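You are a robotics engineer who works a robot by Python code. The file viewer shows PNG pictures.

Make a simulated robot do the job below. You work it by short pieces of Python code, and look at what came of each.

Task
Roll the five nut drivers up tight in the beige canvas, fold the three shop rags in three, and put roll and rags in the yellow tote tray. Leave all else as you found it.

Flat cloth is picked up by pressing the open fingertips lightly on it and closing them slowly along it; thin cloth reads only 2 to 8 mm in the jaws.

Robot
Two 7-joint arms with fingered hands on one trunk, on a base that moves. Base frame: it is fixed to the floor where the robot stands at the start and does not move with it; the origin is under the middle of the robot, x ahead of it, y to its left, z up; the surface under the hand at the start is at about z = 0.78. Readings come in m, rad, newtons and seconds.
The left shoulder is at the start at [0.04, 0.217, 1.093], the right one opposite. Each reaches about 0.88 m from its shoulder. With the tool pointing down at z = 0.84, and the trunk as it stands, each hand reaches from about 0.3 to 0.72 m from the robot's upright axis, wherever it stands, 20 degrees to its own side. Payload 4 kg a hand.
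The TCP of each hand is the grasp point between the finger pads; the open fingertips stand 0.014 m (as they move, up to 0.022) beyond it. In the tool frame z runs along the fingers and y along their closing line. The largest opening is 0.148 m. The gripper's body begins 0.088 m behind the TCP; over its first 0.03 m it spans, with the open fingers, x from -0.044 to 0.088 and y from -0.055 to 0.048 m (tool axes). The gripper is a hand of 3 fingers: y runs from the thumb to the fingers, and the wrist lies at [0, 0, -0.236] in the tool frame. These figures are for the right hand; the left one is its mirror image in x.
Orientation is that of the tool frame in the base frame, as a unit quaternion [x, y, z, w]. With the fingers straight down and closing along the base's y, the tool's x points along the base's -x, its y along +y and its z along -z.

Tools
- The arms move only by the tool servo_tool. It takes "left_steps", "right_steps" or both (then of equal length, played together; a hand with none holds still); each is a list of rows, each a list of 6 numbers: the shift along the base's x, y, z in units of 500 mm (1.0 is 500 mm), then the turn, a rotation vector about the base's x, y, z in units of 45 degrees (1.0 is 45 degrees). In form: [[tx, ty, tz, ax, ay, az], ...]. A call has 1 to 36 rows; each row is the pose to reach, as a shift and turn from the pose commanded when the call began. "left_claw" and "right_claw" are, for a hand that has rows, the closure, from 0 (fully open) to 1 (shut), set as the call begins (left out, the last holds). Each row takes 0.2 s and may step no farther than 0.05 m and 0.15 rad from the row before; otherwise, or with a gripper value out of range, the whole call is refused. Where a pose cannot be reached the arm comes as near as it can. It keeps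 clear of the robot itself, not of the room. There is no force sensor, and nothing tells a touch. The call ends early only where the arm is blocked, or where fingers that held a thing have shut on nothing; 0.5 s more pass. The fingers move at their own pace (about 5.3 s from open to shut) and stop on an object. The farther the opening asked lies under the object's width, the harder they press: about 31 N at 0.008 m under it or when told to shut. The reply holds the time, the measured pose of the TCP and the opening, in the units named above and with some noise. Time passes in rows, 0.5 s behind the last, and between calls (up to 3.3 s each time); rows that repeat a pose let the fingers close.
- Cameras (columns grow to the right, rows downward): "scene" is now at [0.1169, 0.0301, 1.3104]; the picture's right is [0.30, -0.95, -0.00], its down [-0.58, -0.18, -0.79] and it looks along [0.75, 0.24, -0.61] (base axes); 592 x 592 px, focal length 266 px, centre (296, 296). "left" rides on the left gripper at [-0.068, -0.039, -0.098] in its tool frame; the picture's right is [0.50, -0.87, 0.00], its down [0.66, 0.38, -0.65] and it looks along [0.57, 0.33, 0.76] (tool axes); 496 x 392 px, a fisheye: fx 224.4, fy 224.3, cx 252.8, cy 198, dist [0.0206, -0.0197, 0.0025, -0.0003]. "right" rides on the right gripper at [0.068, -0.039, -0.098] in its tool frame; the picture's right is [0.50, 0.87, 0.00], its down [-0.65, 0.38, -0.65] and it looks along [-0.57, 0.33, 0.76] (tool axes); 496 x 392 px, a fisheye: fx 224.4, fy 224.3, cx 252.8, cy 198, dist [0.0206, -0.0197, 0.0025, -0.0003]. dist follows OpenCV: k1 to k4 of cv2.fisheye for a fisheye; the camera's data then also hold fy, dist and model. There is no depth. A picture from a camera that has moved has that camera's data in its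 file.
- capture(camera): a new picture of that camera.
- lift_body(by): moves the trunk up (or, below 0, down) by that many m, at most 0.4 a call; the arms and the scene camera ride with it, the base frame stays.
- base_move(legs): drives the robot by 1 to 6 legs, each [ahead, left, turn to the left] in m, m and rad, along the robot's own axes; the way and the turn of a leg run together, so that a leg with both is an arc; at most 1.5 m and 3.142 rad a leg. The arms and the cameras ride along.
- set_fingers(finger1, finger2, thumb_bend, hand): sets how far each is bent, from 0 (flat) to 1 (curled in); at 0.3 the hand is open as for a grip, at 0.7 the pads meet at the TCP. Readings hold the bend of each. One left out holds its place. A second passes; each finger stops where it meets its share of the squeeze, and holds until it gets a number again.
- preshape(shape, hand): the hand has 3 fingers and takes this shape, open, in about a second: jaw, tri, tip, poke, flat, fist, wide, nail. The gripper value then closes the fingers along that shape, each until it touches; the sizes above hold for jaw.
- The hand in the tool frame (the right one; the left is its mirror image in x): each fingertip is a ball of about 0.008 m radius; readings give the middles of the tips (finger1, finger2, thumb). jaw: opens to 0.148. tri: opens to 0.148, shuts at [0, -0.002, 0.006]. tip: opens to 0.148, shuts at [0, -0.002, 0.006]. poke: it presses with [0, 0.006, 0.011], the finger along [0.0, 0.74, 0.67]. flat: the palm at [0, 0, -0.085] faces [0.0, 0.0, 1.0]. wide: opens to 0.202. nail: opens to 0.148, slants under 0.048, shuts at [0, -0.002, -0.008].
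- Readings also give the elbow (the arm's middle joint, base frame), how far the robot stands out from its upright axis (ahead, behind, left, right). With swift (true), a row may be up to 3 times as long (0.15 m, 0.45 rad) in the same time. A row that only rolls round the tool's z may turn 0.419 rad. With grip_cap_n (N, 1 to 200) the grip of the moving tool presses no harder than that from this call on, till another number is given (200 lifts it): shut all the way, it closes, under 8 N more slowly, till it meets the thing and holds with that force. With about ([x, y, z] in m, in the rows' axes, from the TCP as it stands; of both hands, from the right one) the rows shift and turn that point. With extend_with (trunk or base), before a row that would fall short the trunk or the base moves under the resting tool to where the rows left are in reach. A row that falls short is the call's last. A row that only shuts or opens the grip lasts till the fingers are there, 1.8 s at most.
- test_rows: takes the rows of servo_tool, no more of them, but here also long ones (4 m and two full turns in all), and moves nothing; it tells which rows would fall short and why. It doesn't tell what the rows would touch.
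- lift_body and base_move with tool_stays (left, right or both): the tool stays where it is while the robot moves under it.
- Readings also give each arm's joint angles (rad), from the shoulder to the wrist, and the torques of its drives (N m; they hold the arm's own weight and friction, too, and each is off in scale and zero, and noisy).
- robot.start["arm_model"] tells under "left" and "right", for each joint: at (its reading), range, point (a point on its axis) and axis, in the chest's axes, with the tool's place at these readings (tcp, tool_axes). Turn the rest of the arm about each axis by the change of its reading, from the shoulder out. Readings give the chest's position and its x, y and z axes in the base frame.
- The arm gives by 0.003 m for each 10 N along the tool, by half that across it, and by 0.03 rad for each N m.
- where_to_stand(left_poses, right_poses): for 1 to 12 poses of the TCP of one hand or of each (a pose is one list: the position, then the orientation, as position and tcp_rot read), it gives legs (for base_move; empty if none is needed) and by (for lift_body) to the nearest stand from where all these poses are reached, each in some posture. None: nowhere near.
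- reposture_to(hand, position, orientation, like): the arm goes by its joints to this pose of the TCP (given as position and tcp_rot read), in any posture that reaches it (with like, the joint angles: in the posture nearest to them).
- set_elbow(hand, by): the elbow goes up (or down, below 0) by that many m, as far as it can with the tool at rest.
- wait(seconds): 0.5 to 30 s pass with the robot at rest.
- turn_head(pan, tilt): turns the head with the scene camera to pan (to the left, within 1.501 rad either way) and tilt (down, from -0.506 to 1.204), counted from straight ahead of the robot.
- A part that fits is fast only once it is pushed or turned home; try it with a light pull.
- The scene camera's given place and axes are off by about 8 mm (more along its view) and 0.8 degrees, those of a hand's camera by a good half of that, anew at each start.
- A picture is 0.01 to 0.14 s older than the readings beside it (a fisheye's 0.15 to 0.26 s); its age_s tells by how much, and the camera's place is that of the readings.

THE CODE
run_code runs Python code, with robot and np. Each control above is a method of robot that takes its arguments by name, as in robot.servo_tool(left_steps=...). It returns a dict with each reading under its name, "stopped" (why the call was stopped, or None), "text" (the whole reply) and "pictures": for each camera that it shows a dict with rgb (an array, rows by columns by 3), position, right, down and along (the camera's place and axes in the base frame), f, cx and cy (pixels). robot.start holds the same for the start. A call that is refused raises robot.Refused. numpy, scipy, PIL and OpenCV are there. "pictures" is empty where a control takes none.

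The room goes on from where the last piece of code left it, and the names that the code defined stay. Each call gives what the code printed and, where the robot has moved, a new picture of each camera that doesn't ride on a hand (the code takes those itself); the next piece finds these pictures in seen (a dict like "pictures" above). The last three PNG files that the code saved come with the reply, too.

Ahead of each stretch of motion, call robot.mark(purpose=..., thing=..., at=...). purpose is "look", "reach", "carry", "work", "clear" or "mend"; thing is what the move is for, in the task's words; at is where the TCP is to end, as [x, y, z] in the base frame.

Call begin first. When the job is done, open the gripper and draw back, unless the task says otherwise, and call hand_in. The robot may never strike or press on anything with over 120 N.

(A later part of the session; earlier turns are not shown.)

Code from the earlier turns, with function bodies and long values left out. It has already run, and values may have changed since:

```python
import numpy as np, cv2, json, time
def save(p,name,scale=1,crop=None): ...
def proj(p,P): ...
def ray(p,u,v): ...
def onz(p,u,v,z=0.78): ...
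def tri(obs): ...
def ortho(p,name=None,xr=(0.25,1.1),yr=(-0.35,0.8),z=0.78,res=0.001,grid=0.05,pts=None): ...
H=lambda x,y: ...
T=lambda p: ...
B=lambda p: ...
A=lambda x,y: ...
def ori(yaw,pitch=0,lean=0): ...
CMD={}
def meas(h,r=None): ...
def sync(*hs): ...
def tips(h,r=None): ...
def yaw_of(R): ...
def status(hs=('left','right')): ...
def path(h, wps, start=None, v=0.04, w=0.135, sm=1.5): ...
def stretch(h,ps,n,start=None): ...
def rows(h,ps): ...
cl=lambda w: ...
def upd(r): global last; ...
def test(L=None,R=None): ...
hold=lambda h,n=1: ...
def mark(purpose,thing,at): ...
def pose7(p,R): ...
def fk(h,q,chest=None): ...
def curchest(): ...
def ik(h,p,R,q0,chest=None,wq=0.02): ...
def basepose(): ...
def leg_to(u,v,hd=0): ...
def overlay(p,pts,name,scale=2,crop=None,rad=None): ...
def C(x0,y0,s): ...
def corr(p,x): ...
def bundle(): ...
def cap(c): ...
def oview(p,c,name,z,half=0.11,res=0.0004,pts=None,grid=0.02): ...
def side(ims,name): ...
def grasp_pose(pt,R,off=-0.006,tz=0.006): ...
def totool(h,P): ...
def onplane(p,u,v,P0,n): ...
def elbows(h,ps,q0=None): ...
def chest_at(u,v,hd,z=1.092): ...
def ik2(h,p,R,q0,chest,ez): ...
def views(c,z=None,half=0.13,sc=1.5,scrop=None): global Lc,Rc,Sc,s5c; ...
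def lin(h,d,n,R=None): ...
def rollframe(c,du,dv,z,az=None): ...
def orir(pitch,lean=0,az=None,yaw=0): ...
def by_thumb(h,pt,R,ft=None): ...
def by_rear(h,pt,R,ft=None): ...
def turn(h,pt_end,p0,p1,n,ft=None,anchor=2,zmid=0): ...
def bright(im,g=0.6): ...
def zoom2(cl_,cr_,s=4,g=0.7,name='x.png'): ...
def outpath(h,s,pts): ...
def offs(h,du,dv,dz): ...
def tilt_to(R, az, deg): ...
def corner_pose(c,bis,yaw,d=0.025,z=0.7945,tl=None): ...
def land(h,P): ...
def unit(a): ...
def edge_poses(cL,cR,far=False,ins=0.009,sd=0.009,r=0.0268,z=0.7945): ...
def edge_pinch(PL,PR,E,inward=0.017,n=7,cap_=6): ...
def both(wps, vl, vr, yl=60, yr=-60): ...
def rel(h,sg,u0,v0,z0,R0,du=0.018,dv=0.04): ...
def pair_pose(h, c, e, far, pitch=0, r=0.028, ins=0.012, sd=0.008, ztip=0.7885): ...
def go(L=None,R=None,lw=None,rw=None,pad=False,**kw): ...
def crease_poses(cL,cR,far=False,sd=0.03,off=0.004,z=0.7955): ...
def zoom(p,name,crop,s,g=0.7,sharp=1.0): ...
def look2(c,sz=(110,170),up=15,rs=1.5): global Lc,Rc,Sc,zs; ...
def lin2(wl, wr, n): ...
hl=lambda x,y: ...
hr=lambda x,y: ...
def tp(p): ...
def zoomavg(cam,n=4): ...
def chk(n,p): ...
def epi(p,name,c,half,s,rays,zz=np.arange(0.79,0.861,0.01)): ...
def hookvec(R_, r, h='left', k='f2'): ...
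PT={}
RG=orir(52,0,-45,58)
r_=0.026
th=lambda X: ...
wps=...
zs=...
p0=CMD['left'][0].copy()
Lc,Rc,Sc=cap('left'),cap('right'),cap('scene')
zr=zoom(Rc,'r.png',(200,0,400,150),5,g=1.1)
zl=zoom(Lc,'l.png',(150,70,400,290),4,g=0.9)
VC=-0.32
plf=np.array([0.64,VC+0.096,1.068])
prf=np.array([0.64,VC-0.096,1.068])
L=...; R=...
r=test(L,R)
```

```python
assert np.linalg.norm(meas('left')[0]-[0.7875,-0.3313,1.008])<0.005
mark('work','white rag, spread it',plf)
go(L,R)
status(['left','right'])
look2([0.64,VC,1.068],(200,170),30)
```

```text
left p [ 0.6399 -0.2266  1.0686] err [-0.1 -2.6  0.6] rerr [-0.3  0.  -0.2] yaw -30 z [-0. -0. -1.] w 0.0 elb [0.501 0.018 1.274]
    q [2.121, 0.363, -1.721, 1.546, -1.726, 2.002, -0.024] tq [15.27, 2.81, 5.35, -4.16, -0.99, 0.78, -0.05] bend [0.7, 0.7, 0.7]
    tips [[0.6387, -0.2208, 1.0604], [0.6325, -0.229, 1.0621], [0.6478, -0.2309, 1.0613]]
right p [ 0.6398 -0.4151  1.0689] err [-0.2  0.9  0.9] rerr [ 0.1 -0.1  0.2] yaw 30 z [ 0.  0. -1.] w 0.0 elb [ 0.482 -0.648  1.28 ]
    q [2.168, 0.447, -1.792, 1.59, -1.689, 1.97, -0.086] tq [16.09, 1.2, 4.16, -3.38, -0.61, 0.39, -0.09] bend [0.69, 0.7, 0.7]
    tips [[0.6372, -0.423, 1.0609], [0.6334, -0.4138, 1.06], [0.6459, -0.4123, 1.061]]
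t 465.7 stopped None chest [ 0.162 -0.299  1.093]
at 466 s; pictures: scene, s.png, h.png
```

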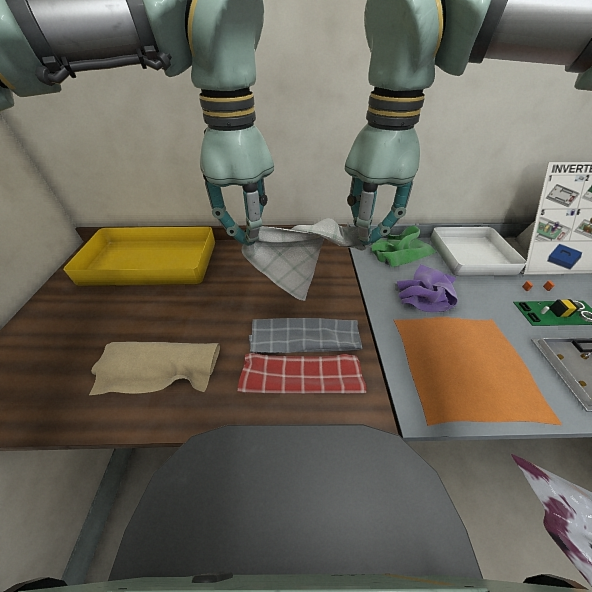

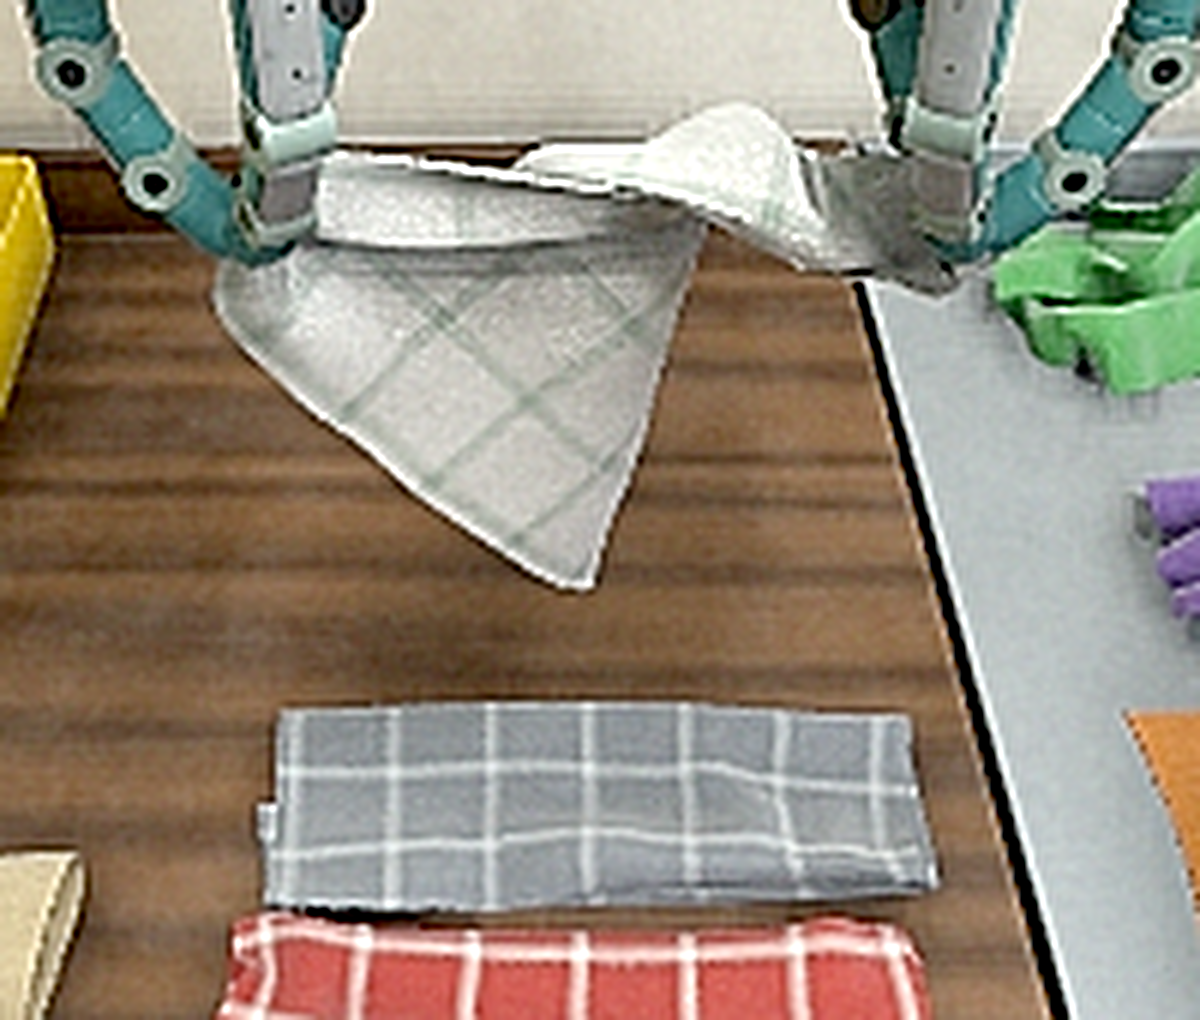

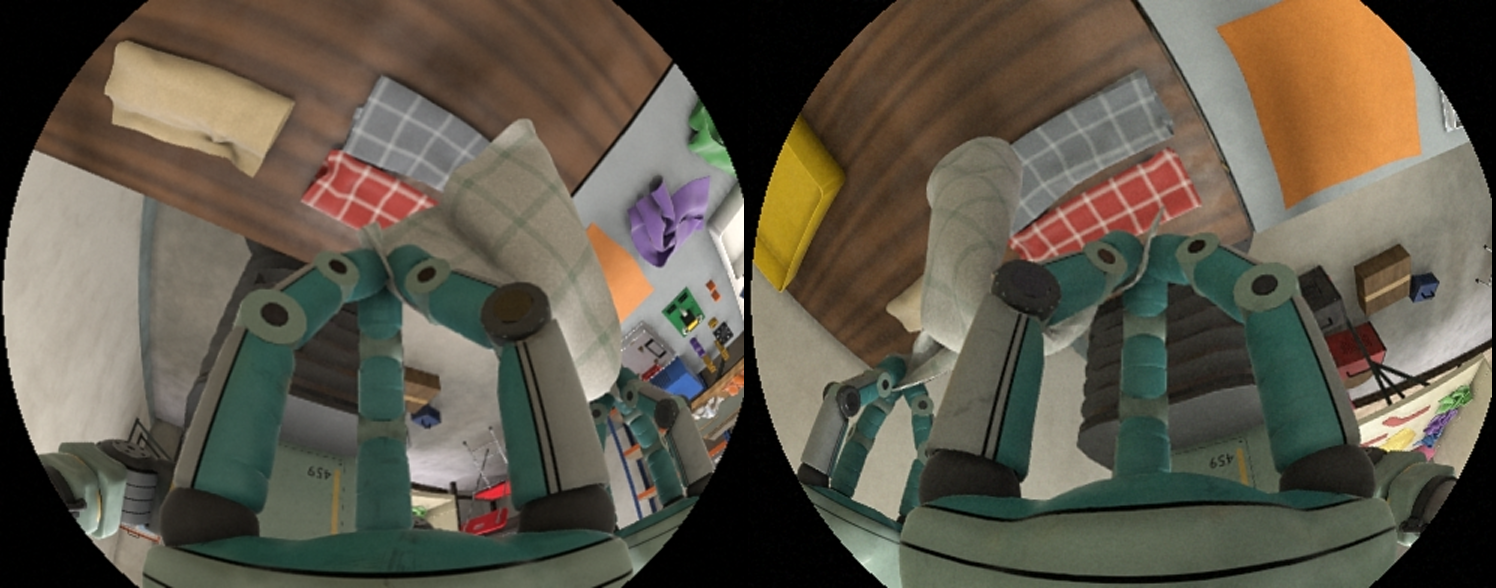

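```python
pl=np.array([0.80,-0.235,1.155]);pr=np.array([0.81,-0.272,1.005])
mark('mend','white rag, undo the twist',pl)
L,R=lin2([((0.66,-0.235,1.085),ori(-38,4)),((0.73,-0.235,1.135),ori(-85,15)),(pl,ori(-150,24))],
         [((0.66,-0.402,1.055),orir(8,0,20,2)),((0.74,-0.35,1.02),orir(35,0,48,-48)),(pr,orir(55,0,60,-75))],[2.5,7,9])
print([round(float(np.linalg.norm(a[0]-b[0])),3) for a,b in zip(L,R)]);print(elbows('left',L)[-1].round(2));r=test(L,R)
if 'every row' in r['text']:
    go(L,R);status(['left','right']);look2(pl,(130,175))
```

```text
[0.189, 0.183, 0.174, 0.168, 0.164, 0.161, 0.159, 0.158, 0.159, 0.161, 0.161, 0.159, 0.157, 0.155, 0.153, 0.153, 0.152, 0.153, 0.153, 0.154, 0.155]
[ 0.5  -0.06  1.3   0.    0.    2.2   0.15 -1.89  0.99 -1.78  1.76 -2.37]
every row is in reach
left fingertips at the last pose, as now bent (base frame): [[0.835, 0.111, 1.15], [0.827, 0.118, 1.149], [0.824, 0.104, 1.146]]
right fingertips at the last pose, as now bent (base frame): [[0.847, 0.082, 0.996], [0.846, 0.089, 1.003], [0.858, 0.087, 1.003]]
left p [ 0.7998 -0.2347  1.1549] err [-0.2  0.3 -0.1] rerr [-0.1  0.  -0. ] yaw -148 z [ 0.41 -0.   -0.91] w 0.0 elb [ 0.495 -0.053  1.307]
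    q [2.222, 0.162, -1.892, 1.023, -1.77, 1.751, -2.349] tq [16.89, 2.34, 5.3, -4.4, -0.69, -0.29, -0.01] bend [0.7, 0.7, 0.7]
    tips [[0.8082, -0.2366, 1.1497], [0.8044, -0.2269, 1.1493], [0.7957, -0.2395, 1.1451]]
right p [ 0.8107 -0.2713  1.0051] err [0.7 0.7 0.1] rerr [-0.2 -0.   0.2] yaw -21 z [ 0.41  0.71 -0.58] w 0.0 elb [ 0.537 -0.649  1.08 ]
    q [1.508, 0.447, -1.293, 1.47, -1.873, 0.998, 0.977] tq [20.06, 0.41, 6.69, 0.83, 0.0, -0.71, -0.02] bend [0.69, 0.7, 0.7]
    tips [[0.8075, -0.268, 0.9944], [0.8101, -0.2607, 1.0023], [0.8204, -0.2689, 1.0021]]
t 472.0 stopped None chest [ 0.163 -0.299  1.093]
at 472 s; pictures: scene, s.png, h.png
```

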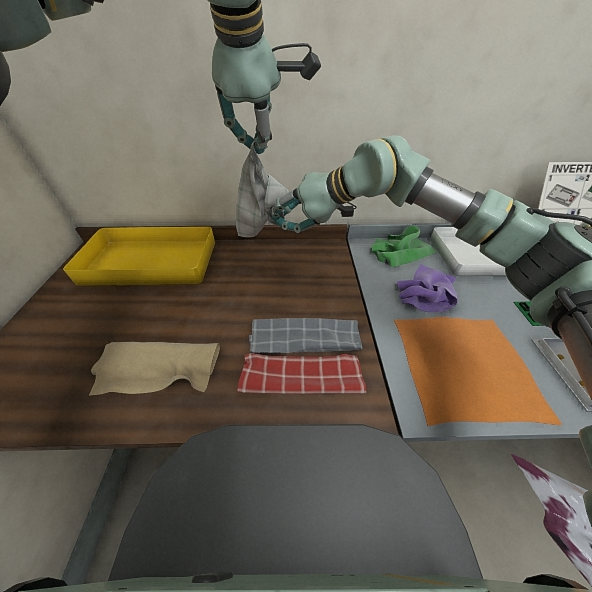

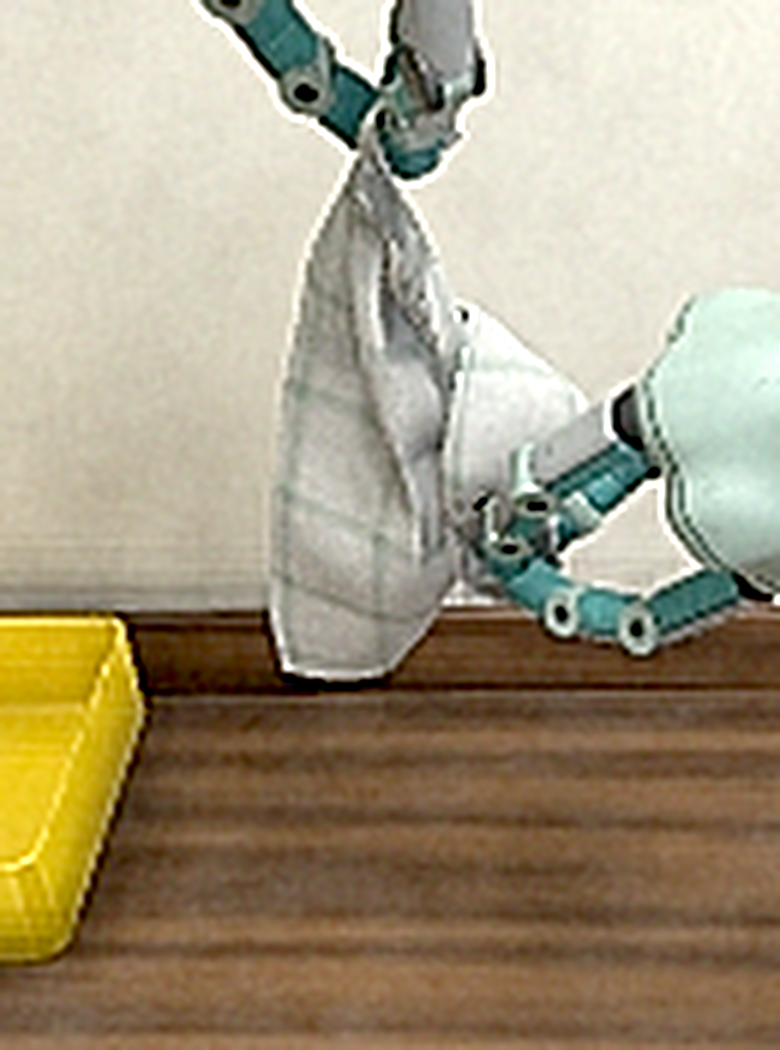

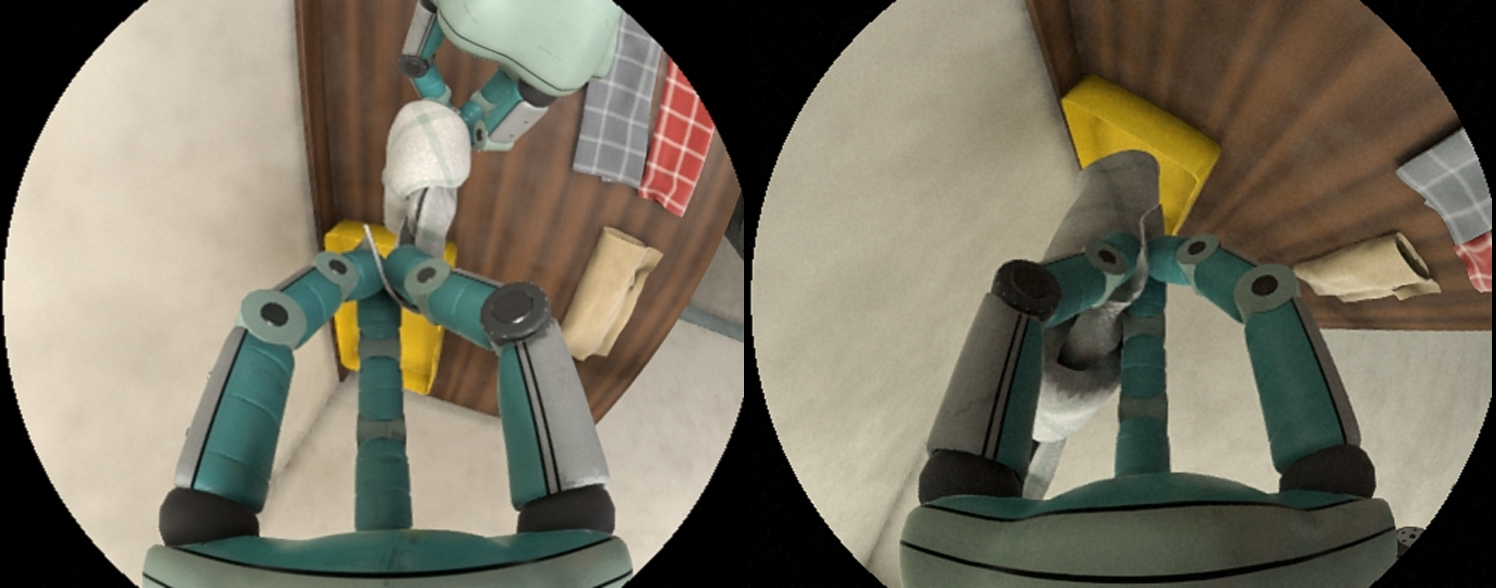

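```python
Lc,Rc,Sc=zoomavg('left',3),zoomavg('right',3),zoomavg('scene',3)
zs=zoom(Sc,'s.png',(228,140,308,245),10,g=1.6)
zr=zoom(Rc,'r.png',(160,85,320,340),4,g=0.8)
zl=zoom(Lc,'l.png',(225,55,340,200),7,g=1.8)
```

```text
at 472 s; pictures: s.png, r.png, l.png
```

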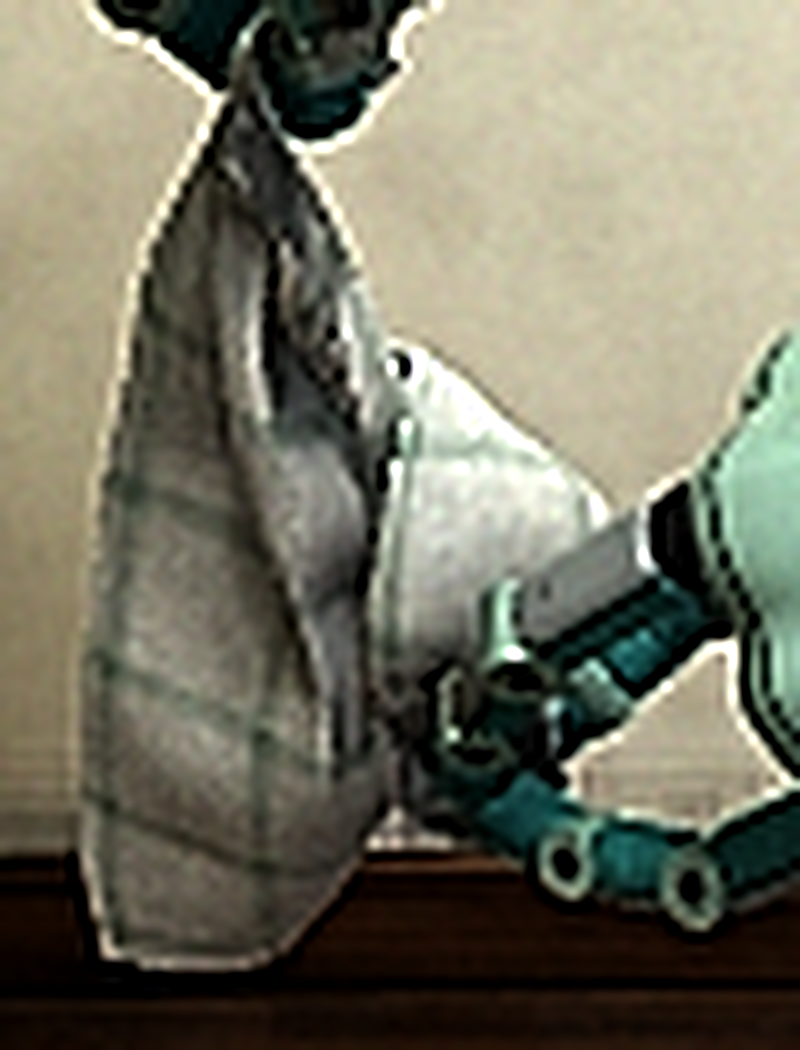

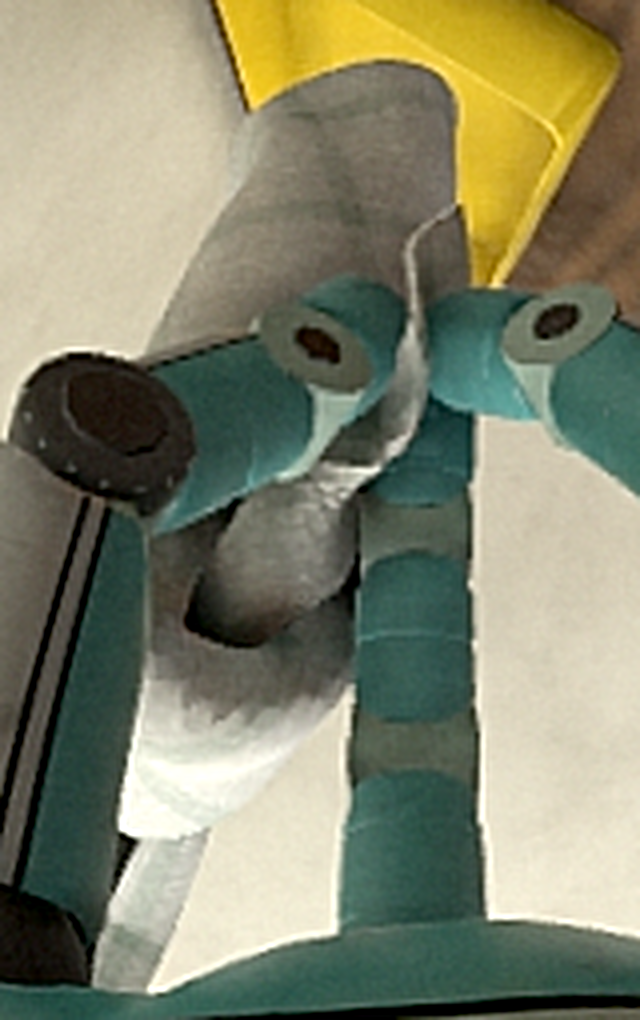

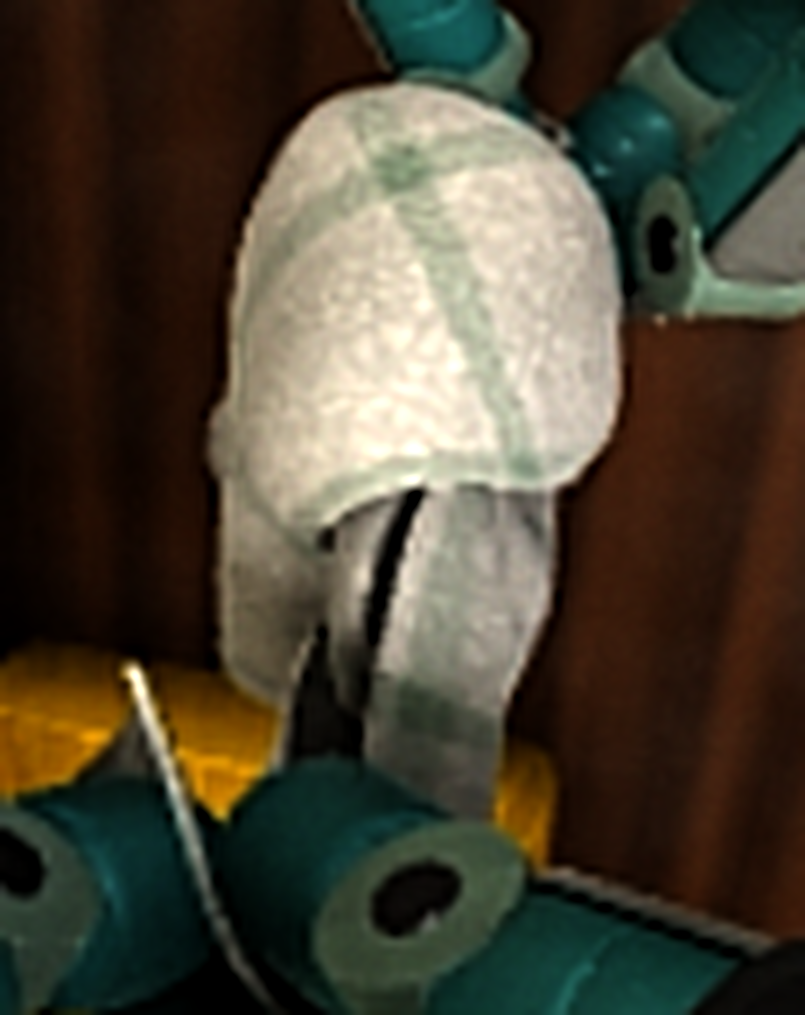

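```python
pl=np.array([0.80,-0.23,1.15]);pr2=np.array([0.71,-0.365,1.0])
mark('mend','white rag, take the corner anew',pr2)
R=hold('right',1)+path('right',[((0.795,-0.345,1.0),orir(55,0,55,-72),0.016),(pr2,orir(52,0,22,-55),0.012)])
L=hold('left',4)+path('left',[((0.80,-0.232,1.153),ori(-70,24)),((0.80,-0.231,1.151),ori(10,24)),(pl,ori(85,24))],w=0.145)
print(len(L),len(R));r=test(L,R+[R[-1]]*(len(L)-len(R)))
if 'every row' in r['text']:
    go(L,R,rw=0.048,pad=True);status(['left','right'])
    Lc,Rc,Sc=zoomavg('left',2),zoomavg('right',2),zoomavg('scene',2)
    zs=zoom(Sc,'s.png',(205,135,315,290),6.5,g=1.4)
    zl=zoom(Lc,'l.png',(120,0,380,280),3.6,g=1.3)
    zr=zoom(Rc,'r.png',(60,60,340,300),3.6,g=1.3)
```

```text
34 15
every row is in reach
left fingertips at the last pose, as now bent (base frame): [[0.824, 0.11, 1.141], [0.833, 0.112, 1.146], [0.824, 0.124, 1.144]]
right fingertips at the last pose, as now bent (base frame): [[0.795, -0.043, 0.989], [0.797, -0.036, 0.996], [0.807, -0.043, 0.999]]
left p [ 0.7999 -0.2296  1.1504] err [-0.1  0.4  0.4] rerr [ 0.5 -0.1  0. ] yaw 85 z [ 0.41  0.01 -0.91] w 0.0 elb [ 0.514 -0.042  1.275]
    q [2.1, 0.195, -1.625, 1.04, -2.108, 1.953, 1.691] tq [16.25, 2.26, 6.14, -3.46, -0.8, -0.4, 0.09] bend [0.7, 0.7, 0.7]
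    tips [[0.7994, -0.2341, 1.1414], [0.8078, -0.2352, 1.1463], [0.8033, -0.2205, 1.144]]
right p [ 0.7102 -0.3643  1.0001] err [0.2 0.7 0.1] rerr [-0.2  0.3 -0. ] yaw -45 z [ 0.73  0.29 -0.62] w 0.0477 elb [ 0.504 -0.71   1.13 ]
    q [1.684, 0.637, -1.506, 2.21, -2.735, 1.557, 1.787] tq [15.97, -0.26, 6.78, -0.88, -0.68, -0.62, -0.18] bend [0.57, 0.57, 0.57]
    tips [[0.6962, -0.373, 0.9718], [0.7111, -0.3327, 1.0063], [0.7348, -0.3829, 1.0104]]
t 480.1 stopped None chest [ 0.162 -0.299  1.092]
at 480 s; pictures: scene, s.png, l.png, r.png
```

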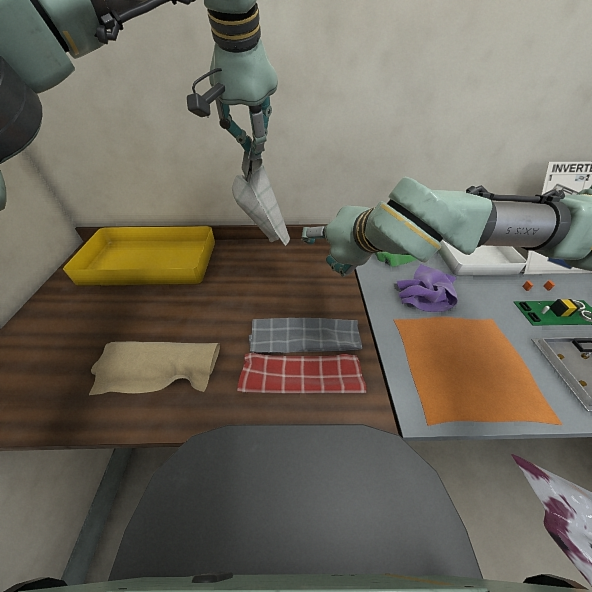

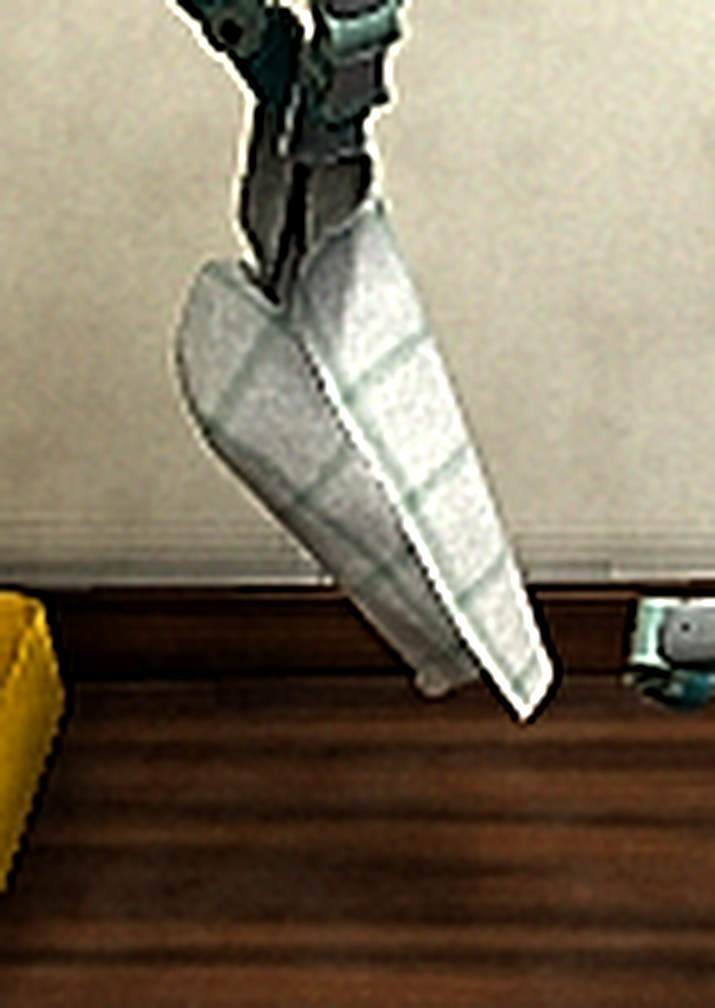

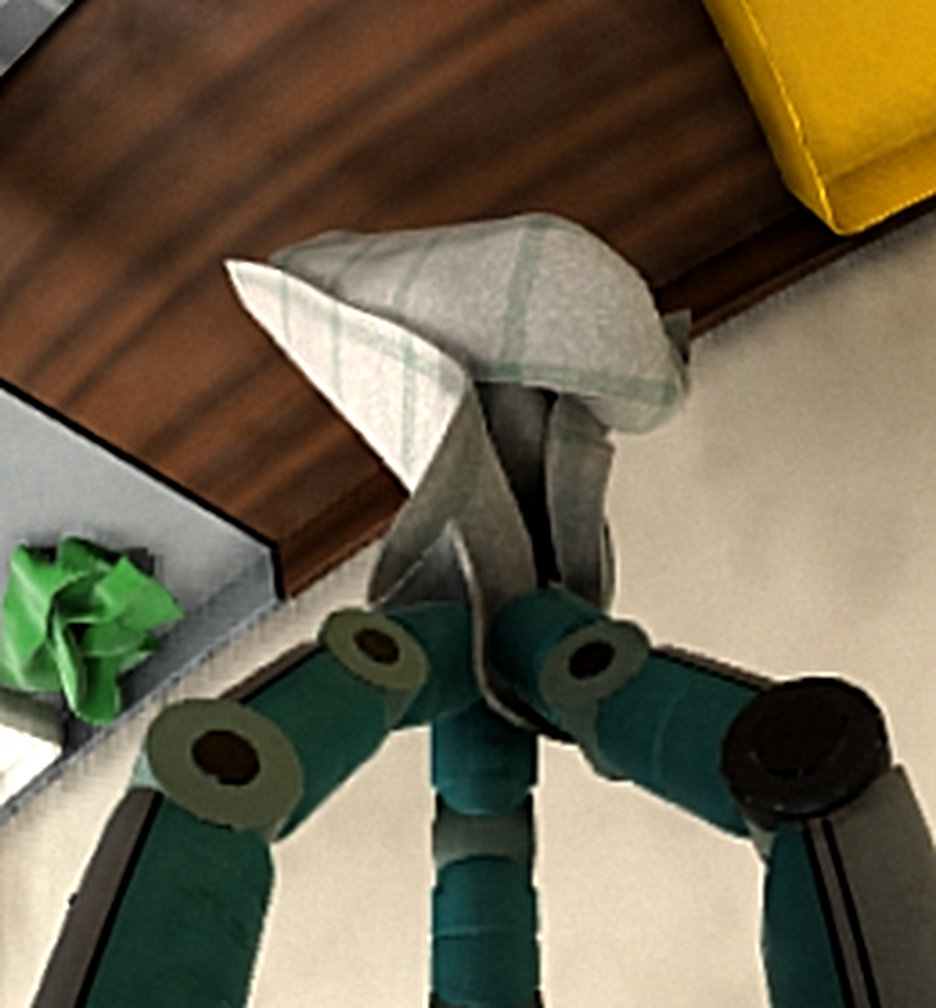

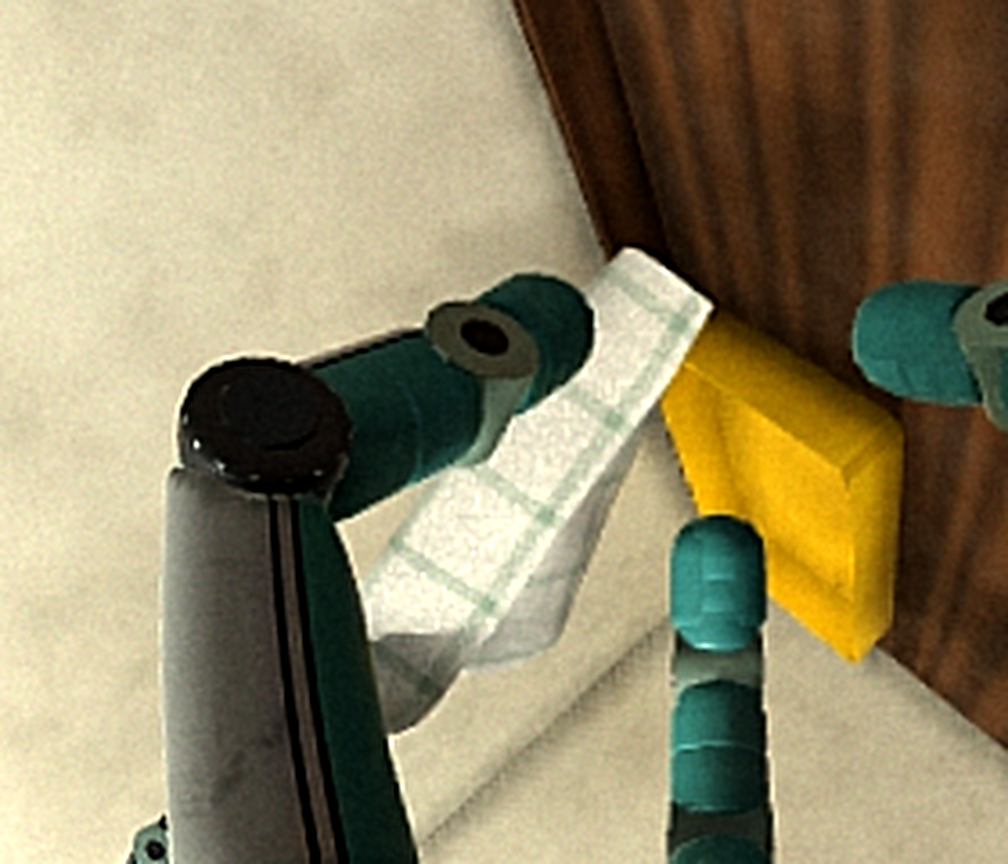

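```python
Lc,Rc,Sc=zoomavg('left',3),zoomavg('right',3),zoomavg('scene',3)
zs=zoom(Sc,'s.png',(245,190,305,255),14,g=1.6)
zr=zoom(Rc,'r.png',(160,115,275,255),7,g=1.6)
zl=zoom(Lc,'l.png',(170,45,290,150),8,g=1.6)
```

```text
at 481 s; pictures: s.png, r.png, l.png
```

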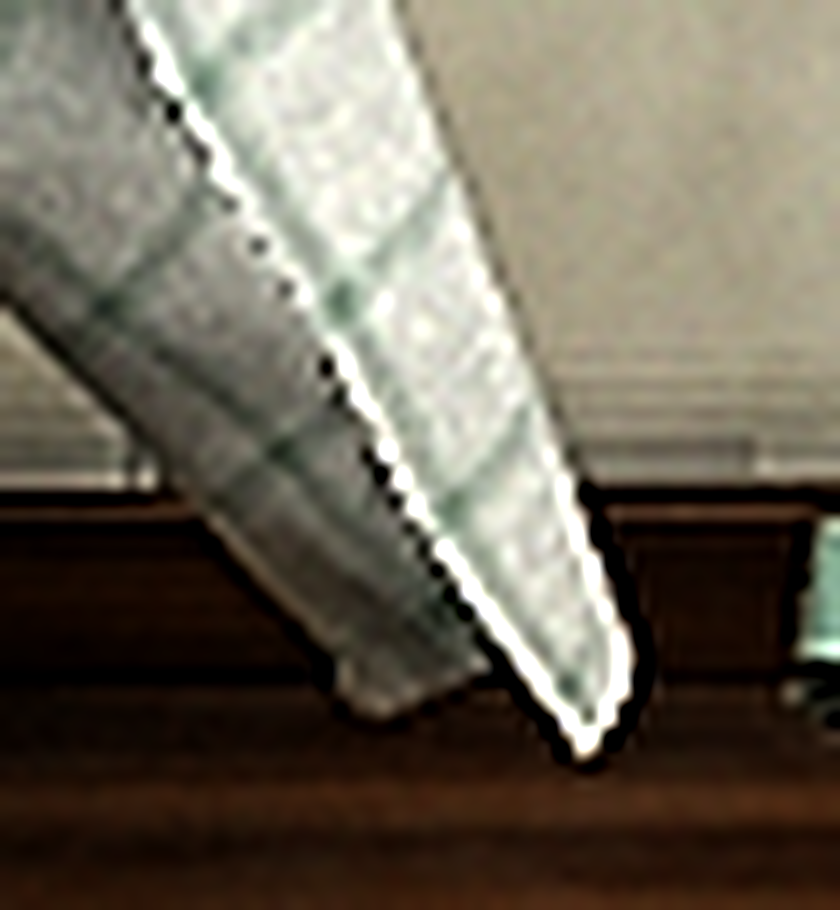

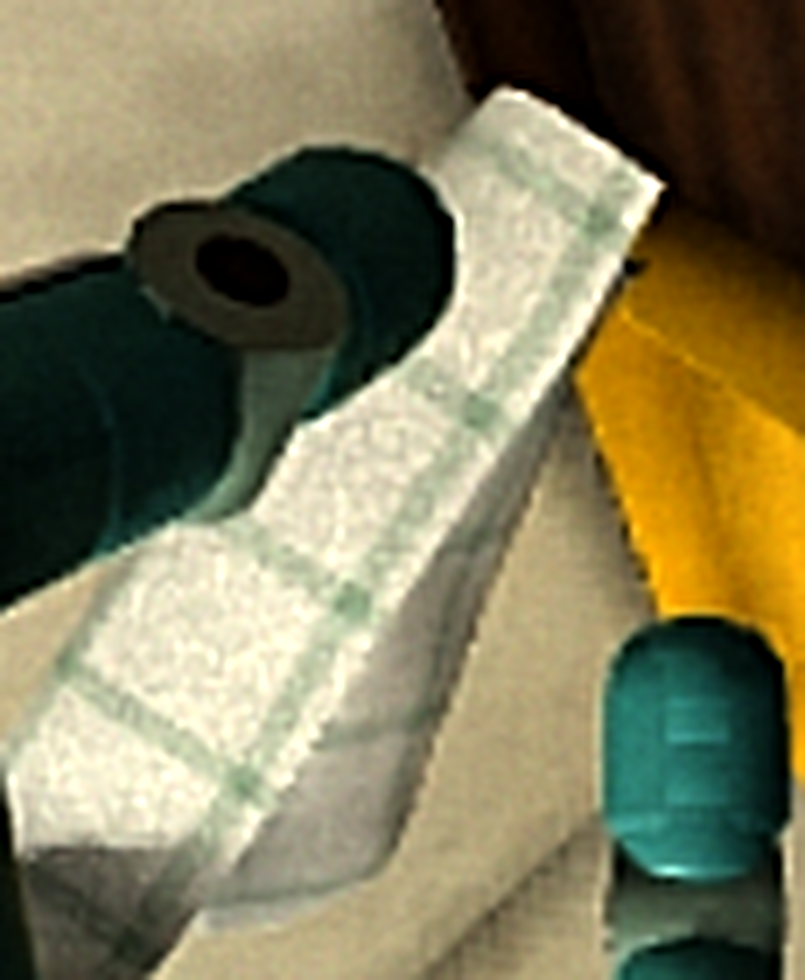

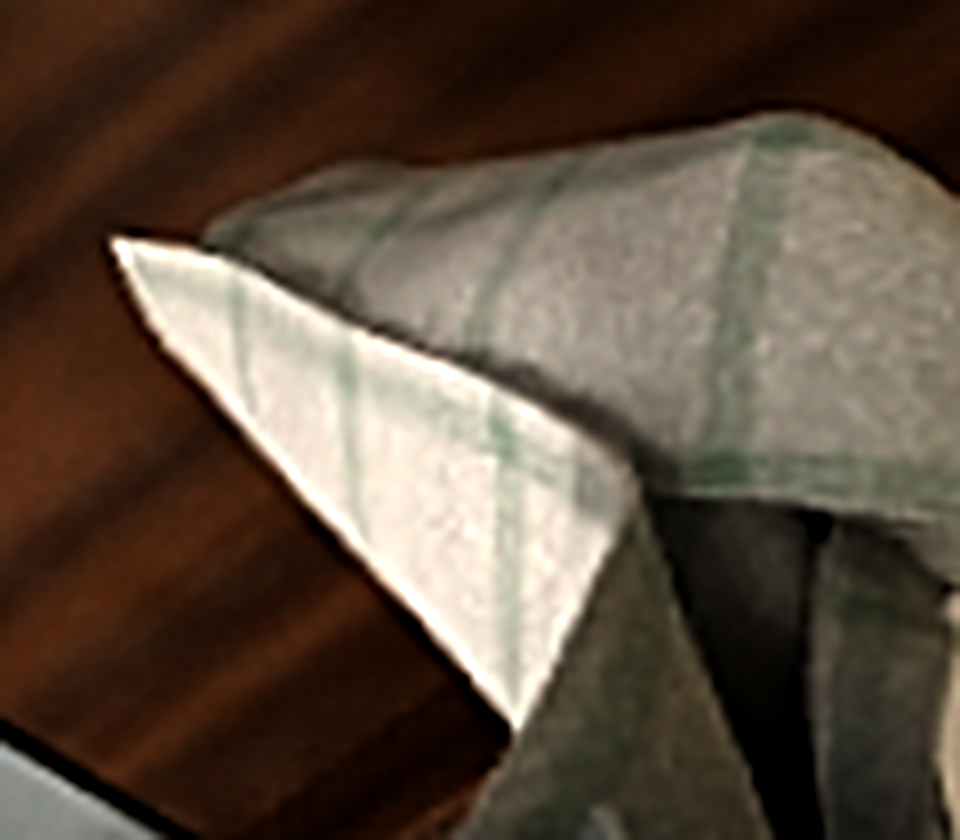

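```python
PT={}
for nm,o in [('C0',[(Sc,*zs(588,760)),(Rc,*zr(665,185)),(Lc,*zl(110,238))]),('C0 RL',[(Rc,*zr(665,185)),(Lc,*zl(110,238))]),('s6',[(Sc,*zs(570,688)),(Rc,*zr(597,222))]),('s5',[(Sc,*zs(452,517)),(Rc,*zr(478,413)),(Lc,*zl(238,310))]),('s4',[(Sc,*zs(342,300)),(Rc,*zr(350,602)),(Lc,*zl(347,375))]),
   ('fold bottom',[(Sc,*zs(635,665)),(Rc,*zr(505,85)),(Lc,*zl(158,342))]),('C1 lobe',[(Sc,*zs(370,718)),(Lc,*zl(365,160))]),('C1 right',[(Sc,*zs(490,668)),(Lc,*zl(203,240))]),('lobe s5',[(Sc,*zs(278,448)),(Lc,*zl(412,200))]),('lobe s4',[(Sc,*zs(105,308)),(Lc,*zl(555,175))]),('lobe s5 e',[(Sc,*zs(345,405)),(Lc,*zl(345,290))])]:
    X,e=tri(o);PT[nm]=X;print(nm,X.round(4),e)
a_=unit(PT['s5']-PT['s6']);b_=unit(PT['fold bottom']-PT['C0']);print(a_,b_,unit(np.cross(a_,b_)))
```

```text
C0 [ 0.8066 -0.2842  0.9316] [array([ 0.6, -0.6]), array([1.2, 0.2]), array([ 0.7, -0.6])]
C0 RL [ 0.8065 -0.2853  0.9328] [array([0.3, 0.1]), array([0. , 0.3])]
s6 [ 0.8138 -0.2798  0.9415] [array([ 0. , -0.7]), array([ 1.4, -0.3])]
s5 [ 0.8111 -0.2636  0.9765] [array([ 0.8, -1. ]), array([1.5, 0. ]), array([ 0.8, -1.1])]
s4 [ 0.8106 -0.2482  1.0136] [array([ 0.7, -0.6]), array([0.8, 0.2]), array([ 0.8, -0.8])]
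fold bottom [ 0.8311 -0.294   0.9354] [array([ 1.4, -1. ]), array([6.3, 2.2]), array([2. , 2.7])]
C1 lobe [ 0.827  -0.2457  0.9257] [array([ 0.7, -0.3]), array([ 0.6, -1.2])]
C1 right [ 0.8107 -0.2683  0.9468] [array([ 0.7, -0.5]), array([ 0.6, -1.5])]
lobe s5 [ 0.8098 -0.234   0.987 ] [array([-0.2,  0.1]), array([-0.3,  0.4])]
lobe s4 [ 0.8039 -0.2119  1.0153] [array([ 0.4, -0.2]), array([ 0.5, -0.9])]
lobe s5 e [ 0.8101 -0.2463  0.995 ] [array([ 0.2, -0.1]), array([ 0.2, -0.5])]
[-0.0694  0.4198  0.905 ] [ 0.9192 -0.3668  0.1436] [ 0.3937  0.845  -0.3618]
at 481 s; pictures: none, as the robot has not moved
```

```python
RG=orir(46,0,-5,-22);r_=0.026
hk=lambda X:np.array(X)-RG.apply([-r_*0.866,r_*0.5,0.006])
print(CMD['right'][0]+CMD['right'][1].apply([-0.032*0.866,0.016,0.006]),tips('right')[1])
wps=[(hk([0.765,-0.272,0.945]),RG,0.03),(hk([0.792,-0.269,0.936]),RG,0.012),(hk([0.819,-0.271,0.937]),RG,0.008),(hk([0.829,-0.271,0.952]),RG,0.008)]
mark('reach','white rag corner',wps[-1][0])
R=path('right',wps,sm=1.0);print(len(R),wps[-1][0],elbows('right',R)[-1].round(2))
r=test(None,R)
if 'every row' in r['text']:
    go(None,R,rw=0.036);status(['right'])
    Lc,Rc,Sc=zoomavg('left',2),zoomavg('right',2),zoomavg('scene',2)
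    zs=zoom(Sc,'s.png',(225,170,325,270),7,g=1.2)
    zl=zoom(Lc,'l.png',(100,20,320,170),4.5,g=1.1)
    zr=zoom(Rc,'r.png',(130,70,380,290),4,g=1.0)
```

```text
[ 0.7112 -0.3332  1.007 ] [ 0.7111 -0.3327  1.0063]
13 [ 0.825  -0.2965  0.9588] [ 0.56 -0.54  1.15  0.    0.    1.75  0.14 -1.74  1.49 -2.68  1.62  1.44]
every row is in reach
right fingertips at the last pose, as now bent (base frame): [[0.868, 0.041, 0.938], [0.865, 0.094, 0.952], [0.902, 0.061, 0.977]]
right p [ 0.8252 -0.2946  0.9591] err [0.2 1.9 0.3] rerr [-0.3  0.1 -0. ] yaw -35 z [ 0.72 -0.07 -0.7 ] w 0.0354 elb [ 0.551 -0.535  1.178]
    q [1.829, 0.129, -1.845, 1.508, -2.578, 1.545, 1.538] tq [20.29, 2.15, 6.4, -2.26, -0.49, -0.46, -0.17] bend [0.6, 0.6, 0.61]
    tips [[0.8136, -0.3108, 0.9404], [0.8291, -0.2696, 0.9517], [0.8454, -0.3061, 0.9727]]
t 484.5 stopped None chest [ 0.163 -0.298  1.091]
at 485 s; pictures: scene, s.png, l.png, r.png
```

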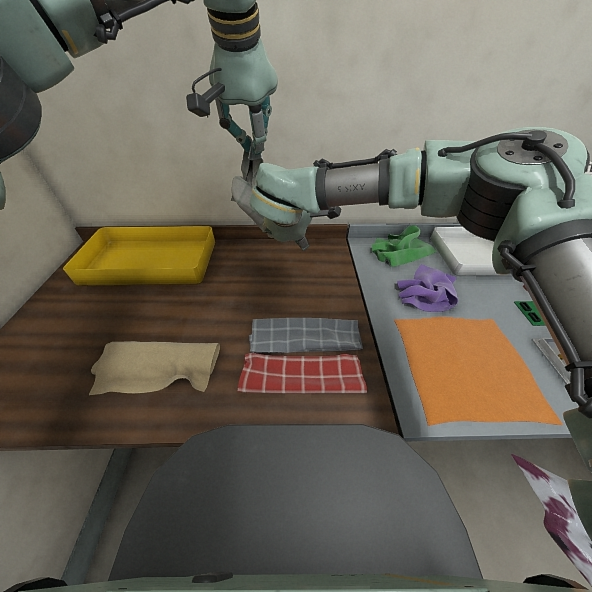

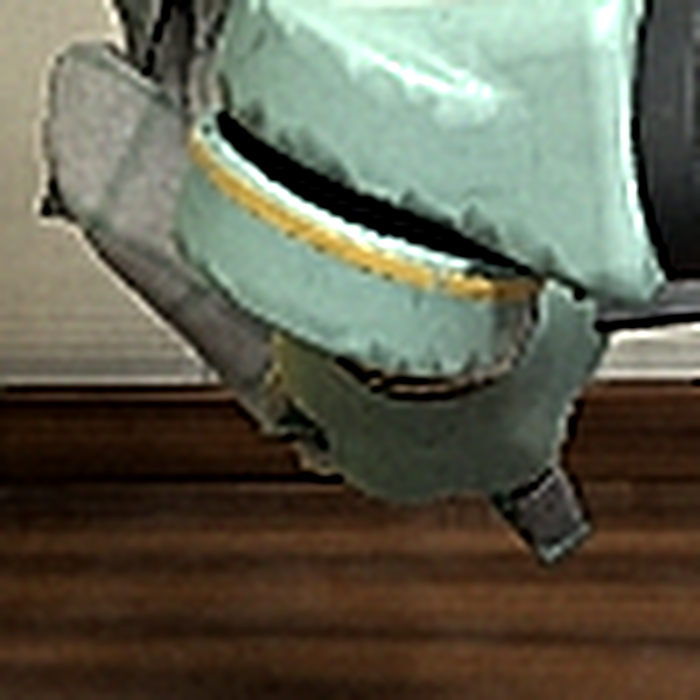

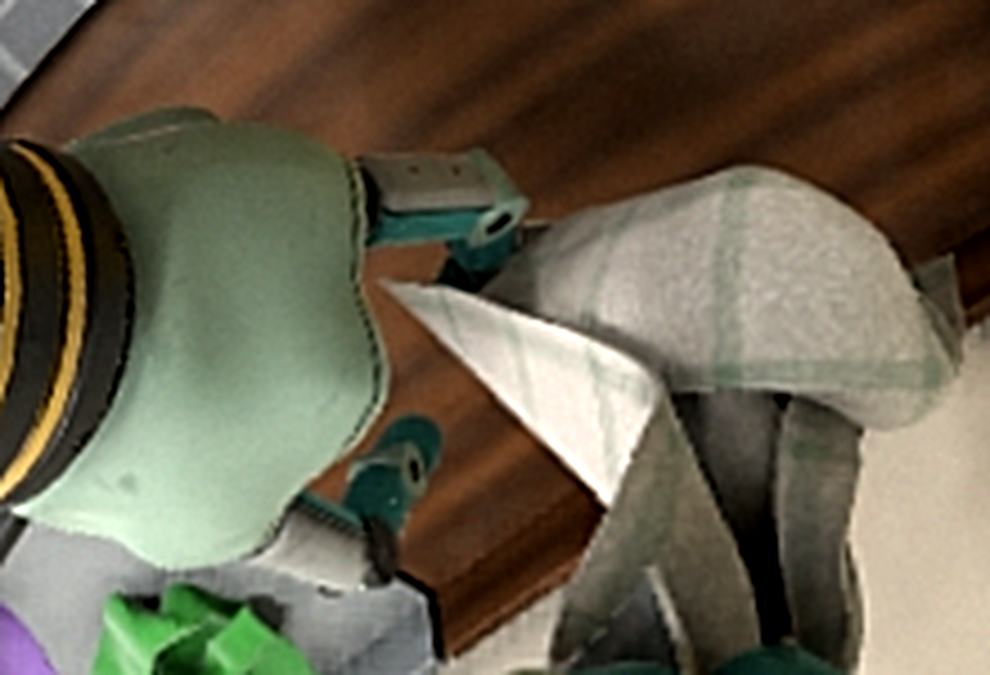

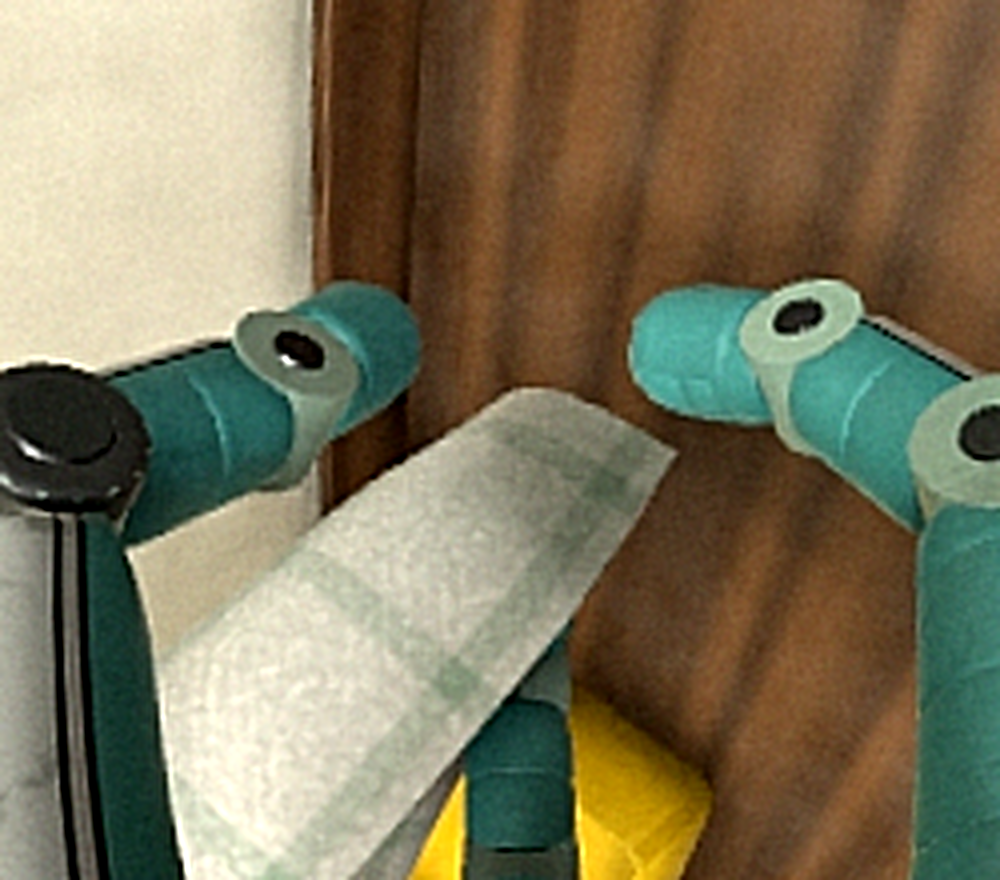

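```python
go(None,hold('right',1),rw=0,grip_cap_n=14);status(['right'])
Lc,Rc,Sc=zoomavg('left',2),zoomavg('right',2),zoomavg('scene',2)
zl=zoom(Lc,'l.png',(100,20,320,170),4.5,g=1.1)
zr=zoom(Rc,'r.png',(130,70,380,290),4,g=1.0)
for y,ln in [(140,-30),(130,-35),(120,-40),(140,-15),(150,-30)]:
    L=path('left',[((0.66,-0.225,1.07),ori(y,4,ln))]);E=elbows('left',L);print(y,ln,E[:,3:5].max(0).round(3),E[-1].round(2))
```

```text
right p [ 0.8255 -0.2954  0.9596] err [0.6 1.1 0.8] rerr [-0.3  0.1 -0. ] yaw -35 z [ 0.72 -0.07 -0.7 ] w 0.0 elb [ 0.552 -0.537  1.178]
    q [1.831, 0.131, -1.845, 1.508, -2.576, 1.545, 1.536] tq [19.0, 0.67, 6.98, -2.06, -0.52, -0.4, -0.12] bend [0.69, 0.67, 0.7]
    tips [[0.8271, -0.2994, 0.9493], [0.8307, -0.2852, 0.9526], [0.8347, -0.298, 0.9572]]
t 486.6 stopped None chest [ 0.163 -0.298  1.091]
140 -30 [0. 0.] [ 0.51  0.1   1.14  0.    0.    1.67  0.59 -1.11  1.66 -1.89  1.91  2.97]
130 -35 [0. 0.] [ 0.51  0.11  1.12  0.    0.    1.62  0.63 -1.08  1.68 -1.82  1.82  2.81]
120 -40 [0. 0.] [ 0.5   0.12  1.11  0.    0.    1.58  0.66 -1.04  1.69 -1.75  1.74  2.65]
140 -15 [0. 0.] [ 0.52  0.06  1.18  0.    0.    1.82  0.49 -1.28  1.59 -2.01  2.1   2.92]
150 -30 [0. 0.] [ 0.53  0.07  1.09  0.    0.    1.49  0.49 -0.8   1.66 -2.24  2.26  3.  ]
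at 487 s; pictures: scene, l.png, r.png
```

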